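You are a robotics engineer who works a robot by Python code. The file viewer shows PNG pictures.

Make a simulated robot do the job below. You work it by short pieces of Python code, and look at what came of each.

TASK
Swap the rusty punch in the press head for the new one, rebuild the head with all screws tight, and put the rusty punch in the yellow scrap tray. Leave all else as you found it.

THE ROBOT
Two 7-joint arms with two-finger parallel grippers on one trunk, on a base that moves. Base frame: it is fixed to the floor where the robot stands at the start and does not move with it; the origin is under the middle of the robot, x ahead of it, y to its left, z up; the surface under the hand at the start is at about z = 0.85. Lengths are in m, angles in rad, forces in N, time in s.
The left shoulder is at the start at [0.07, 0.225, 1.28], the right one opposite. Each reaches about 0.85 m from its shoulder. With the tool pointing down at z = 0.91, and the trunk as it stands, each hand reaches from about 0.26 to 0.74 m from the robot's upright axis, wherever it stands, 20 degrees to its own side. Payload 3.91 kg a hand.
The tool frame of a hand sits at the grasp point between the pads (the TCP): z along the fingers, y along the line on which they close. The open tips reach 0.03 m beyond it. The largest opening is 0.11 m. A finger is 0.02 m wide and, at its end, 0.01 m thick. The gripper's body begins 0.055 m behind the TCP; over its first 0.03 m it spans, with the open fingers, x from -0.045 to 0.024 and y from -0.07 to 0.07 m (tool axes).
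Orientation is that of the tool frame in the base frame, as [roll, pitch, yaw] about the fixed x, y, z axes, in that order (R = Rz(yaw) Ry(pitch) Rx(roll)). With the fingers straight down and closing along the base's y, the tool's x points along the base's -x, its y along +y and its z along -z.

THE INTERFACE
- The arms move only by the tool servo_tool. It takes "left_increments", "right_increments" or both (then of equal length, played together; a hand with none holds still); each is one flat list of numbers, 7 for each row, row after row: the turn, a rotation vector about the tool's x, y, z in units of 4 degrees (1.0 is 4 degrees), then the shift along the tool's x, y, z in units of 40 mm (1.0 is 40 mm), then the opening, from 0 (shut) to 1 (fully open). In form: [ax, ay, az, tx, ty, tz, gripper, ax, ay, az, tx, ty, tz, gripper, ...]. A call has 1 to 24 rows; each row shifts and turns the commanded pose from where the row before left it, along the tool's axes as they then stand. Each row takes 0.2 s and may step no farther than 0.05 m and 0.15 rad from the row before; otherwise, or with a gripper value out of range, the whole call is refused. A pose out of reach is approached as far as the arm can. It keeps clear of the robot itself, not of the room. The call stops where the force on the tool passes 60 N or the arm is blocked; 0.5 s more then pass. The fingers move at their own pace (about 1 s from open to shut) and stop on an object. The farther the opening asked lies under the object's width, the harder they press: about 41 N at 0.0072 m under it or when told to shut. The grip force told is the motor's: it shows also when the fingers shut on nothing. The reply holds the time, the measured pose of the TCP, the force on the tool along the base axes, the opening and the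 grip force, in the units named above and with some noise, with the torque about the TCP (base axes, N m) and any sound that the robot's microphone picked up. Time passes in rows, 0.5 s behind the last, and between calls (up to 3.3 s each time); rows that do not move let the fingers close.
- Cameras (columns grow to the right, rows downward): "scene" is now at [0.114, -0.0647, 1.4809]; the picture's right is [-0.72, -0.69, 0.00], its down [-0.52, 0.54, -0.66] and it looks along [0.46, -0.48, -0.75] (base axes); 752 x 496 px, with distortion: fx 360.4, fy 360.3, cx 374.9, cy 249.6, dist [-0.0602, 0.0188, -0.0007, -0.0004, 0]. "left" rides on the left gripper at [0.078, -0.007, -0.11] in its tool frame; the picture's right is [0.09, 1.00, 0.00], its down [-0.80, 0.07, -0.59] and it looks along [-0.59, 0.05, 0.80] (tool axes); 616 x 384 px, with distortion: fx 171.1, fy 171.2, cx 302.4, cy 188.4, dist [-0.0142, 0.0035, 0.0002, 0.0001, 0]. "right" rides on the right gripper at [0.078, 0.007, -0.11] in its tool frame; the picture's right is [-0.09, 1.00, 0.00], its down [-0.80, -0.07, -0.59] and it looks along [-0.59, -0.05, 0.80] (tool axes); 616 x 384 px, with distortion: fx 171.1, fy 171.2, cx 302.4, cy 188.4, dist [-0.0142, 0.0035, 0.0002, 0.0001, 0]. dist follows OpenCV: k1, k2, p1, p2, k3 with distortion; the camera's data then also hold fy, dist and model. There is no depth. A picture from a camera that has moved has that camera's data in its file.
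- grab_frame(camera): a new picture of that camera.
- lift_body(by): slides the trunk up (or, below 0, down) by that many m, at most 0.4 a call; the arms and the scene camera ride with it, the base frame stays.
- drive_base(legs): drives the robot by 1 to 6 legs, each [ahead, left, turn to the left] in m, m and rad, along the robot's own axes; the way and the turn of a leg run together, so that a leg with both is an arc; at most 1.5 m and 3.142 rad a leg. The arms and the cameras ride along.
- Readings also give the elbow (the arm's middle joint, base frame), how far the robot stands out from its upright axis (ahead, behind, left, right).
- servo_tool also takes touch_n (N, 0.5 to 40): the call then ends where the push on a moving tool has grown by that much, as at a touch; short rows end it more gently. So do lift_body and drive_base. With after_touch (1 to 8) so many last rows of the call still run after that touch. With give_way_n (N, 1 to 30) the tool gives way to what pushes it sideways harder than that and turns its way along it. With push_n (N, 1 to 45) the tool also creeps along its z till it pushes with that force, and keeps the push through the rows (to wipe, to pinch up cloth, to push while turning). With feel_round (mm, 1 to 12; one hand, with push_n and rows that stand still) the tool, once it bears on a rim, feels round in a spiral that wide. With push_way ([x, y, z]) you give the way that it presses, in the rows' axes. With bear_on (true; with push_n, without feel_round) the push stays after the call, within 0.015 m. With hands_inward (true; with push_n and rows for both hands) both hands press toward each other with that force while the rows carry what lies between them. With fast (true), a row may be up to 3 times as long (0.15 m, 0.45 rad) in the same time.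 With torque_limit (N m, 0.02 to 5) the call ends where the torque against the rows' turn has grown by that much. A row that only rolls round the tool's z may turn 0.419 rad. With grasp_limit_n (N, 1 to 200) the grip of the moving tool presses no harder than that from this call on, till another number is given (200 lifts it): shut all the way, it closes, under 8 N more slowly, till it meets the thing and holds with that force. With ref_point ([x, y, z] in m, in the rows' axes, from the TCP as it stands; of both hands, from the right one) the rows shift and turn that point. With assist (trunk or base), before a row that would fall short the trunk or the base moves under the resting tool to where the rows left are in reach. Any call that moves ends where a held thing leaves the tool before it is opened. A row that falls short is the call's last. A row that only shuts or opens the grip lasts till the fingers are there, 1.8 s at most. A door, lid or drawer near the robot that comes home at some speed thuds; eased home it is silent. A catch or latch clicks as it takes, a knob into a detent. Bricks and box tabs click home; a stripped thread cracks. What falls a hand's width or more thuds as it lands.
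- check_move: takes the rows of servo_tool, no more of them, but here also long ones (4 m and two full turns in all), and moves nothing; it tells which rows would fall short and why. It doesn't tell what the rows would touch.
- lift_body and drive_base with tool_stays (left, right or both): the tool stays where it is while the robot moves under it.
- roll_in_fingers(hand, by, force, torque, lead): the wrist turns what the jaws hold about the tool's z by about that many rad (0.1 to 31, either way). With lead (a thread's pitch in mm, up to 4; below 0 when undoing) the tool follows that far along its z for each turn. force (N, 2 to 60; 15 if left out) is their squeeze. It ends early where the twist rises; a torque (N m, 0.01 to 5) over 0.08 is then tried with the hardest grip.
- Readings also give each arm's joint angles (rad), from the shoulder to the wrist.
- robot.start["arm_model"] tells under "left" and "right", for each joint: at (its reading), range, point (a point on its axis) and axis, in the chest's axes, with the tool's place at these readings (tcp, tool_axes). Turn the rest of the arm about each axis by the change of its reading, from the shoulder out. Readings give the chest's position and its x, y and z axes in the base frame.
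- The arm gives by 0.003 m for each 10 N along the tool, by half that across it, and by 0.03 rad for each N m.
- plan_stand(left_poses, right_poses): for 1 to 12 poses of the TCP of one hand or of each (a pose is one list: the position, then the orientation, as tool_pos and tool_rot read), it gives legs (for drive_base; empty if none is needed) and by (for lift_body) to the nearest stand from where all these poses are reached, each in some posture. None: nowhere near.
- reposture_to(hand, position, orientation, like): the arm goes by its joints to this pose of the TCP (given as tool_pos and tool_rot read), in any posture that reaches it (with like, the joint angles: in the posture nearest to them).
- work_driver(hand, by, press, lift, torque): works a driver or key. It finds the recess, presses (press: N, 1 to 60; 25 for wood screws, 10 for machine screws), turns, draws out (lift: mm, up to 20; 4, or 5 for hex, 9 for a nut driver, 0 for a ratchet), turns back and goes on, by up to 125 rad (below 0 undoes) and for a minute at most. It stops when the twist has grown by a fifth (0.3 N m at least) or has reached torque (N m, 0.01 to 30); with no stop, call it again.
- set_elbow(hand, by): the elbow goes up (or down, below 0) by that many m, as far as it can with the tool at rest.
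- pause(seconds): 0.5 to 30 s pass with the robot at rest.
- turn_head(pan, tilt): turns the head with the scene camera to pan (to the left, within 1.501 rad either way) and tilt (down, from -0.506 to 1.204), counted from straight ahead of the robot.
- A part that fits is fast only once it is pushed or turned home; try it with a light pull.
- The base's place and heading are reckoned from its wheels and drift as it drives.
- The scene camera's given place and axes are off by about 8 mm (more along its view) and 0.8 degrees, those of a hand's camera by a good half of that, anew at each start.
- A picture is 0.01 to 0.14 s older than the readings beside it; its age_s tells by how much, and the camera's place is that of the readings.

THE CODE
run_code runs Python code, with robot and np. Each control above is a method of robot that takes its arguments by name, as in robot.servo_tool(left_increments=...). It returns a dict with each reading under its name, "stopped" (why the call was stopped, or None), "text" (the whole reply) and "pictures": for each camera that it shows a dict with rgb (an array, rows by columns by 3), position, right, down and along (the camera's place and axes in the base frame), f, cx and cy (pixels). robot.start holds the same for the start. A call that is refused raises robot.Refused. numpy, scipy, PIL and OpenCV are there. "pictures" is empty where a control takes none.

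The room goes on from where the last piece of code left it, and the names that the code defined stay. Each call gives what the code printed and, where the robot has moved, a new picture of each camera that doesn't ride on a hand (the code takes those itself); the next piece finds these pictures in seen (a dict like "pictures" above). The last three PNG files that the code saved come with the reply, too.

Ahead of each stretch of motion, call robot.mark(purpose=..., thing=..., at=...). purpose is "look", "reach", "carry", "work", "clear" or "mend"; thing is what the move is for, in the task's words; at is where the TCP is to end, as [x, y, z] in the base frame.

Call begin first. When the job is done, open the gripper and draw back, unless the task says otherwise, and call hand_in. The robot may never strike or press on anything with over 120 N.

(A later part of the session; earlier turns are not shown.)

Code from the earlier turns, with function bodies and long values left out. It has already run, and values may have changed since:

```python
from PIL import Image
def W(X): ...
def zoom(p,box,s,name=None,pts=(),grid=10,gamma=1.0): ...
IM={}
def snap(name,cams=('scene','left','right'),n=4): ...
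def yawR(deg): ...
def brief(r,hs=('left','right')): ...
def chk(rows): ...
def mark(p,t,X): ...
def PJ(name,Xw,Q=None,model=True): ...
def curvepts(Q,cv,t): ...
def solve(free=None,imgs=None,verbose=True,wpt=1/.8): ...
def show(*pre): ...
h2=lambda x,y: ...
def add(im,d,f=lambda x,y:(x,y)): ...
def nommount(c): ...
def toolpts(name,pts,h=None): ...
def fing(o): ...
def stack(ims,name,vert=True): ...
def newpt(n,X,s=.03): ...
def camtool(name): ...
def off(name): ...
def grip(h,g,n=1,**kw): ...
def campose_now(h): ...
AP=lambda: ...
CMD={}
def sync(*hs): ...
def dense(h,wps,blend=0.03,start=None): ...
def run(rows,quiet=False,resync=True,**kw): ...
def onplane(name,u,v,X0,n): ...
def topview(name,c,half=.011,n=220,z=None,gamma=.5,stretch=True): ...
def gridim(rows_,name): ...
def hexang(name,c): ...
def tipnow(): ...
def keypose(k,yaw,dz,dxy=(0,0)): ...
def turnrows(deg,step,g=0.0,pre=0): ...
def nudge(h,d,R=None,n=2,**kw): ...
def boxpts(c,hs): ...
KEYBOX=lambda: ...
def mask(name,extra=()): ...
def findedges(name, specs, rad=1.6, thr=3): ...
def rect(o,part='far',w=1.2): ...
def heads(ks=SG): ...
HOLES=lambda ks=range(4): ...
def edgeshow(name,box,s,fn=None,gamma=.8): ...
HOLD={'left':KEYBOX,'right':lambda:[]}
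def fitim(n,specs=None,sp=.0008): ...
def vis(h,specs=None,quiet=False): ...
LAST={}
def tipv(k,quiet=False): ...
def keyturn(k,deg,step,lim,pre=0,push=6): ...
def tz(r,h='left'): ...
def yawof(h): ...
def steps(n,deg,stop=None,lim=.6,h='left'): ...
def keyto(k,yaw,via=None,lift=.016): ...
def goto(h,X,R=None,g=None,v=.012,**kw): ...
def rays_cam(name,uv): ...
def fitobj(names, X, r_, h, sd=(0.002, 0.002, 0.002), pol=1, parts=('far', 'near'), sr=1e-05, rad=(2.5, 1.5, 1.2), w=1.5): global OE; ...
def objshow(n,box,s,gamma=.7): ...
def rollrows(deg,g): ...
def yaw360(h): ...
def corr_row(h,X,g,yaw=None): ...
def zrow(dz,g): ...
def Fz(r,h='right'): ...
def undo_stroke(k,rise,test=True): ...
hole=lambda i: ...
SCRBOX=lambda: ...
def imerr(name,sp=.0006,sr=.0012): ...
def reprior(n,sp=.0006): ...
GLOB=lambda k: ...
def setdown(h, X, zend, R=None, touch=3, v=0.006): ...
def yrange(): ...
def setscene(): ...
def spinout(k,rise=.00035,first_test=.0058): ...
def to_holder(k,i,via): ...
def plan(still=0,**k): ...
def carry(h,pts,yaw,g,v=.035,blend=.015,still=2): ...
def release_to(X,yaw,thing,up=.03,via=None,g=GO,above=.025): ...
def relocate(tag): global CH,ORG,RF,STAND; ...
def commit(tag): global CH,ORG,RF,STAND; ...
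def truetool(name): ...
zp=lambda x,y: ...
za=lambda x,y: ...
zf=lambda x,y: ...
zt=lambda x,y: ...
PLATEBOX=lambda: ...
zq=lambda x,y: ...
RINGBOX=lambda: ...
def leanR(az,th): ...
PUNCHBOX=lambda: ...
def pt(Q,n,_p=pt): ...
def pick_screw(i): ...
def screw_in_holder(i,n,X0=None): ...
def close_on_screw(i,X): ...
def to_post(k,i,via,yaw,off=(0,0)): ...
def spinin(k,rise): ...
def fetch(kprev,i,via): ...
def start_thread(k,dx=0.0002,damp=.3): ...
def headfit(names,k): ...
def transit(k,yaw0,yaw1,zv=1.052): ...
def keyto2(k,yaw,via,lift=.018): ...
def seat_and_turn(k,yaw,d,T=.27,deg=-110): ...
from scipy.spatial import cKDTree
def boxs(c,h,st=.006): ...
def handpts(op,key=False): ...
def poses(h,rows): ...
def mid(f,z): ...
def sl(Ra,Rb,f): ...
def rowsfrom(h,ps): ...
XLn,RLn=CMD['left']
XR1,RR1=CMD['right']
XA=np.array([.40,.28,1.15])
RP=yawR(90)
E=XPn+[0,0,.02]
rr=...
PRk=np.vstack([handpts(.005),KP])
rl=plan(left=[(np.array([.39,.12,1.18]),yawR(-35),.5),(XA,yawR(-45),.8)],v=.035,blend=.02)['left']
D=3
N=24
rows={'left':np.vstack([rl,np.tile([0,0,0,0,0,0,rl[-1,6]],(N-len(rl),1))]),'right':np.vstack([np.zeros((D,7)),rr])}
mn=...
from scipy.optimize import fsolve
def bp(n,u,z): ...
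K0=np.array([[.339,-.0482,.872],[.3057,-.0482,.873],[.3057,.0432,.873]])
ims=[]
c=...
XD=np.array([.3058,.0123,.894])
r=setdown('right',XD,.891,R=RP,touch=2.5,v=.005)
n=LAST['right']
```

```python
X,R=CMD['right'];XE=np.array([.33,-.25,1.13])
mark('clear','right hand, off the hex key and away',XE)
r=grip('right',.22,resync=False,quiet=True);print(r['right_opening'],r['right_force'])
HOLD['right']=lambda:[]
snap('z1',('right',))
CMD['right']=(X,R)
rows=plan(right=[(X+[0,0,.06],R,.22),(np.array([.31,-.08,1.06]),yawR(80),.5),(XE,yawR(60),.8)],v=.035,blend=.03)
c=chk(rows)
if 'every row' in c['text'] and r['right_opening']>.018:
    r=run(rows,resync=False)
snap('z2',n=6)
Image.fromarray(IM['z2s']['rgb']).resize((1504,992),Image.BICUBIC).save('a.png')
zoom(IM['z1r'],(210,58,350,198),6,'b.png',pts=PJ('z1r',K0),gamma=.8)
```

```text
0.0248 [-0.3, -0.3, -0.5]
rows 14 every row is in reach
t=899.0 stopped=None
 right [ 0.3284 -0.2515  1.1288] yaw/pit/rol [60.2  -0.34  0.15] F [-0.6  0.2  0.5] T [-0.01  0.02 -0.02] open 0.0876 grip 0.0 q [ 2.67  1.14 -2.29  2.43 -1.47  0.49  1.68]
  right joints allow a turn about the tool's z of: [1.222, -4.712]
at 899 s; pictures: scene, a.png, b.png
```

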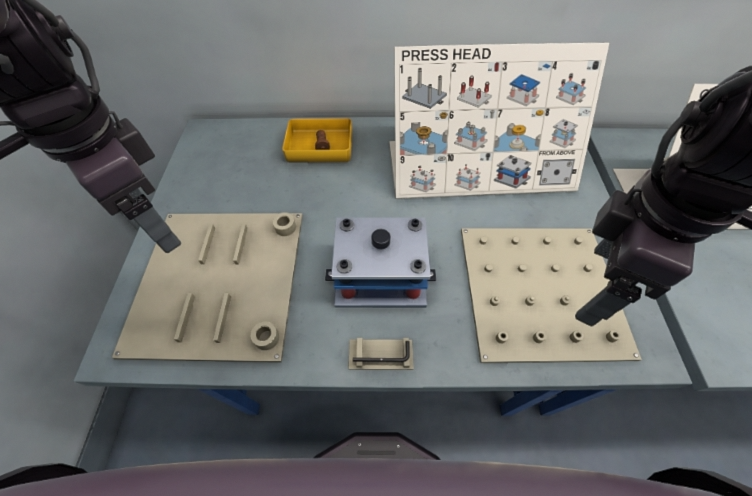

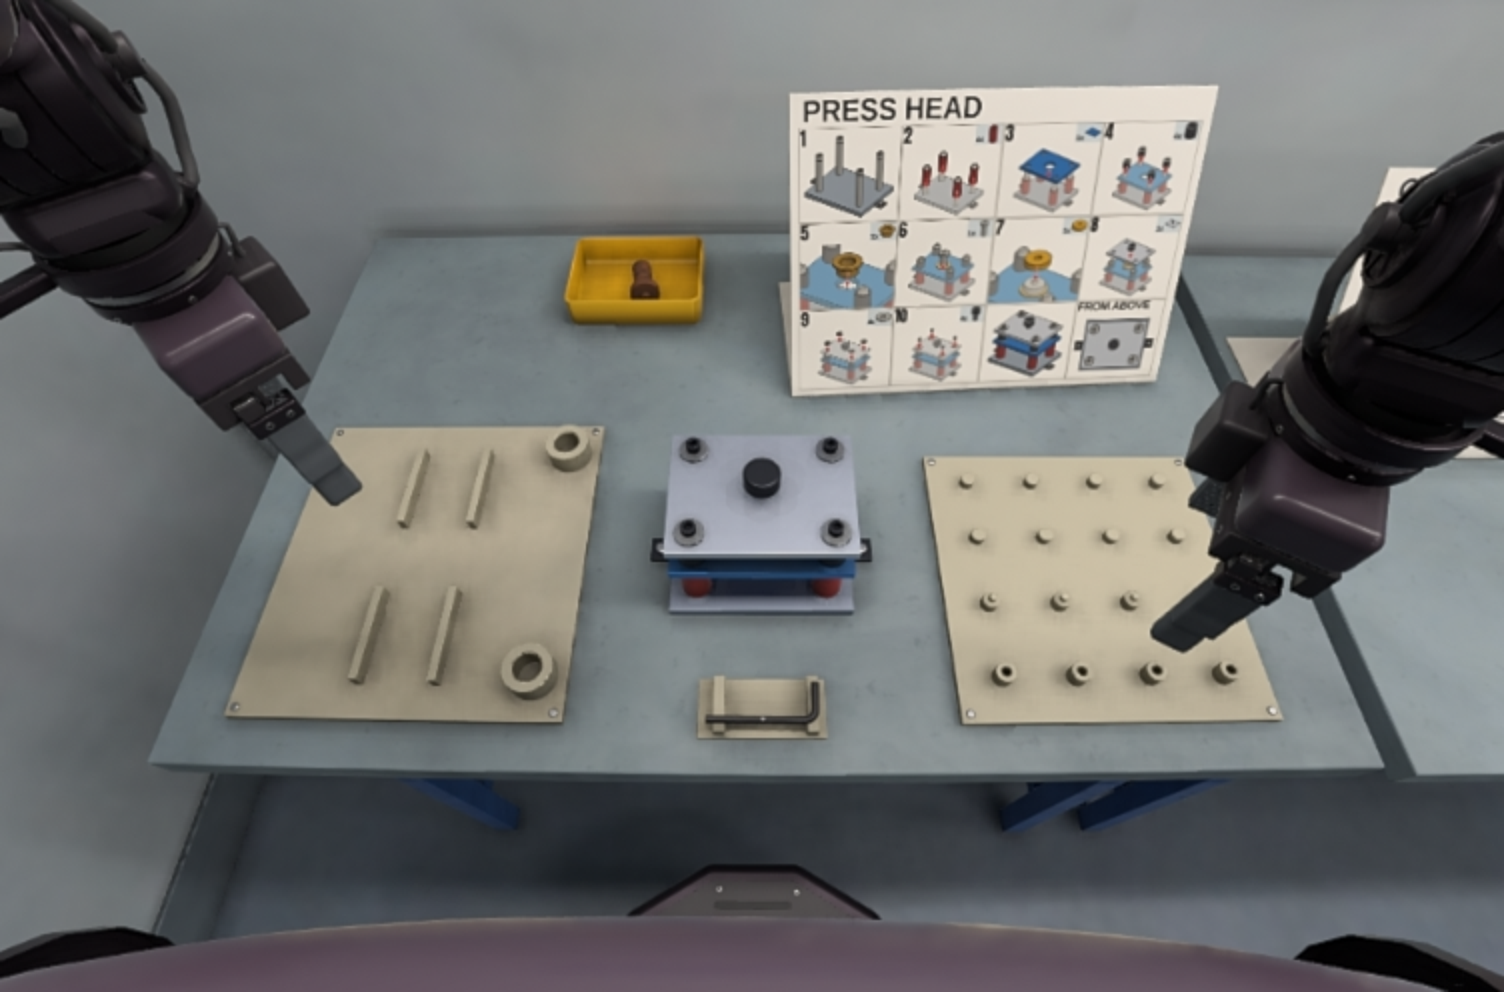

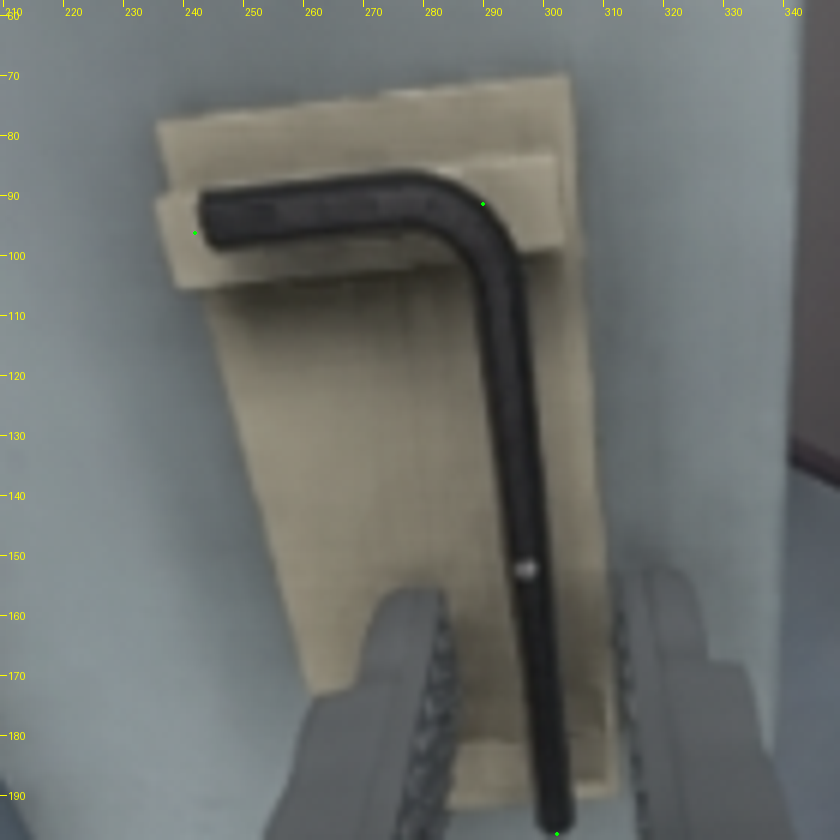

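```python
a=zoom(IM['bs'],(60,30,680,400),2,grid=0);b=zoom(IM['z2s'],(60,30,680,400),2,grid=0)
stack([a,b],'a.png')
stack([zoom(IM['bs'],(315,205,445,380),5,grid=0,gamma=.8),zoom(IM['z2s'],(315,205,445,380),5,grid=0,gamma=.8)],'b.png',vert=False)
stack([zoom(IM['h2r'],(90,80,280,230),6,grid=0,gamma=.7)],'c.png')
```

```text
at 899 s; pictures: a.png, b.png, c.png
```

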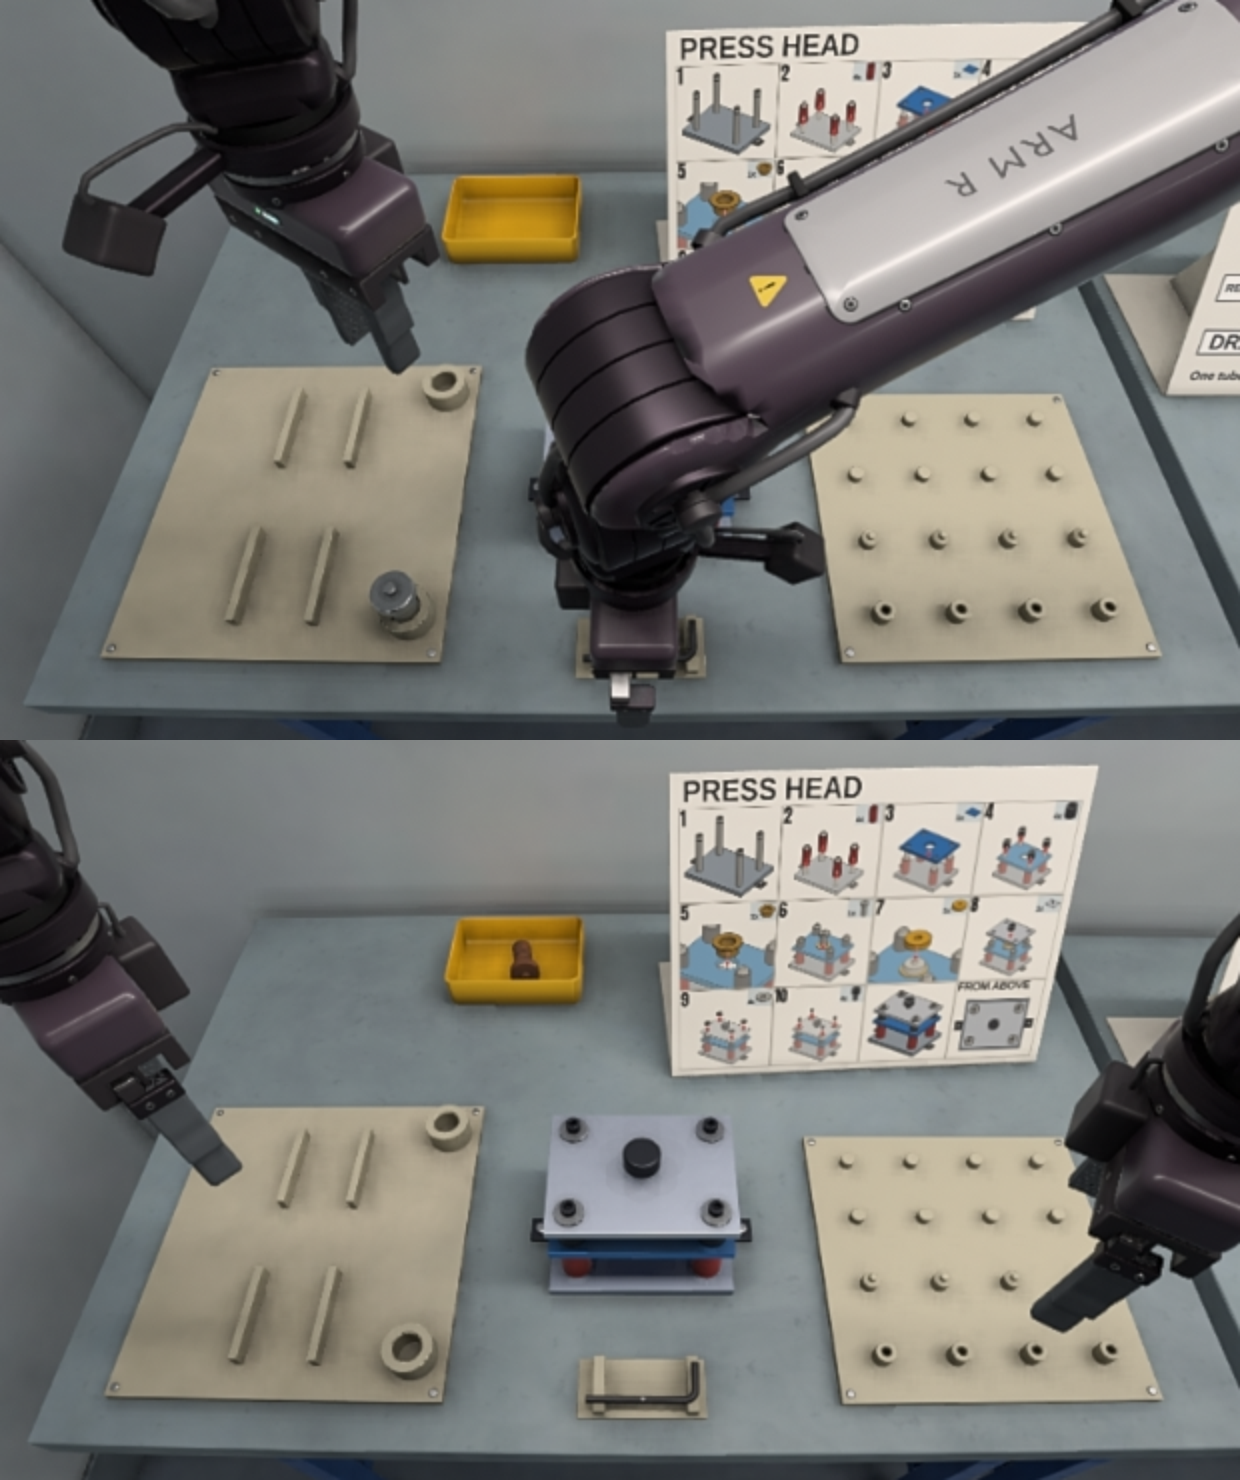

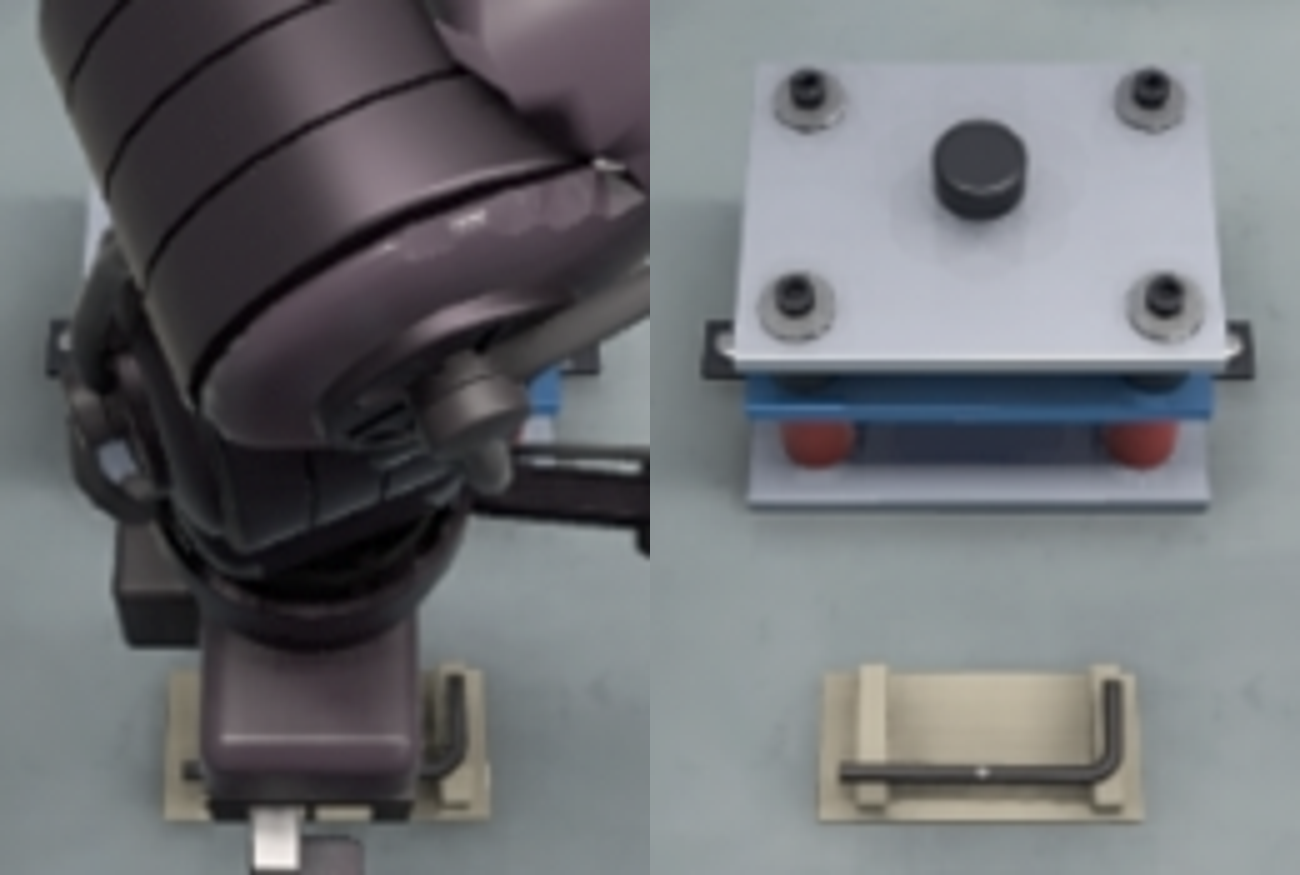

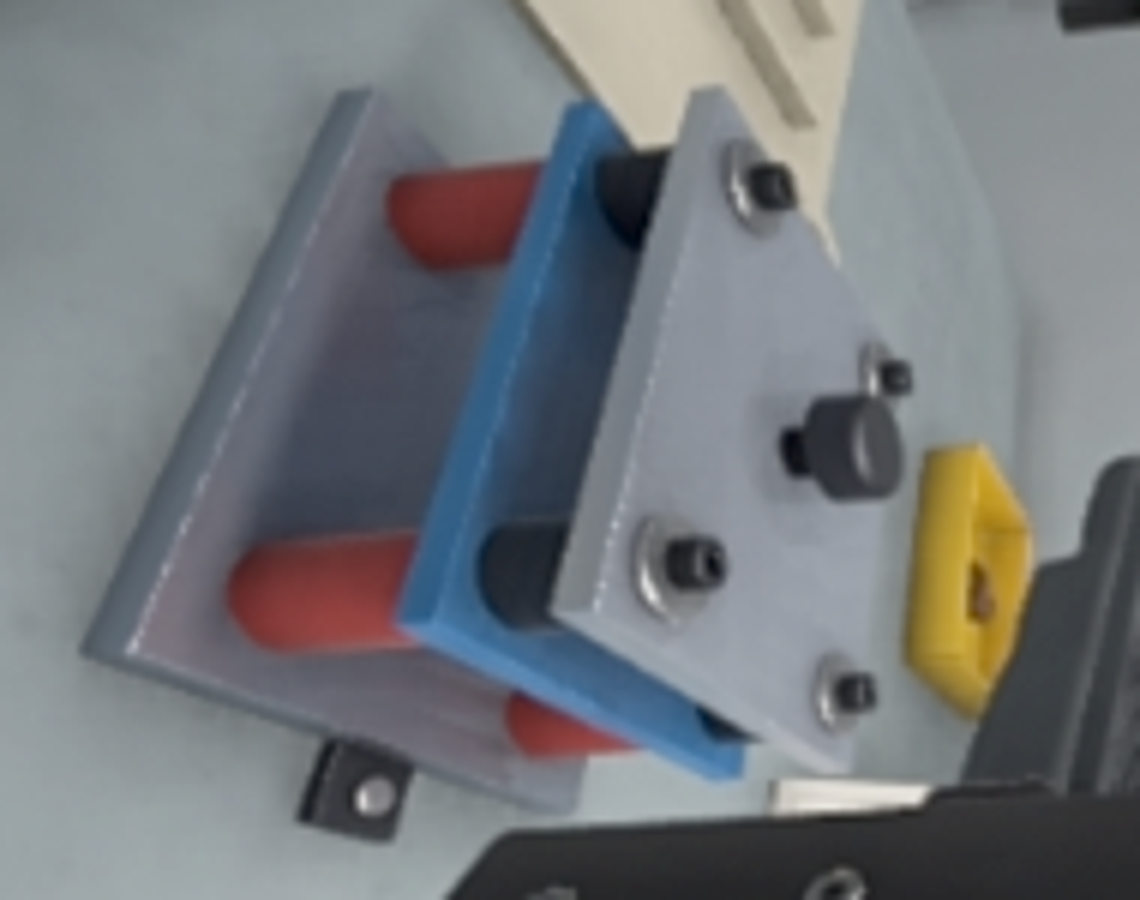

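Request:
hand_in()

```text
Handed in.
```

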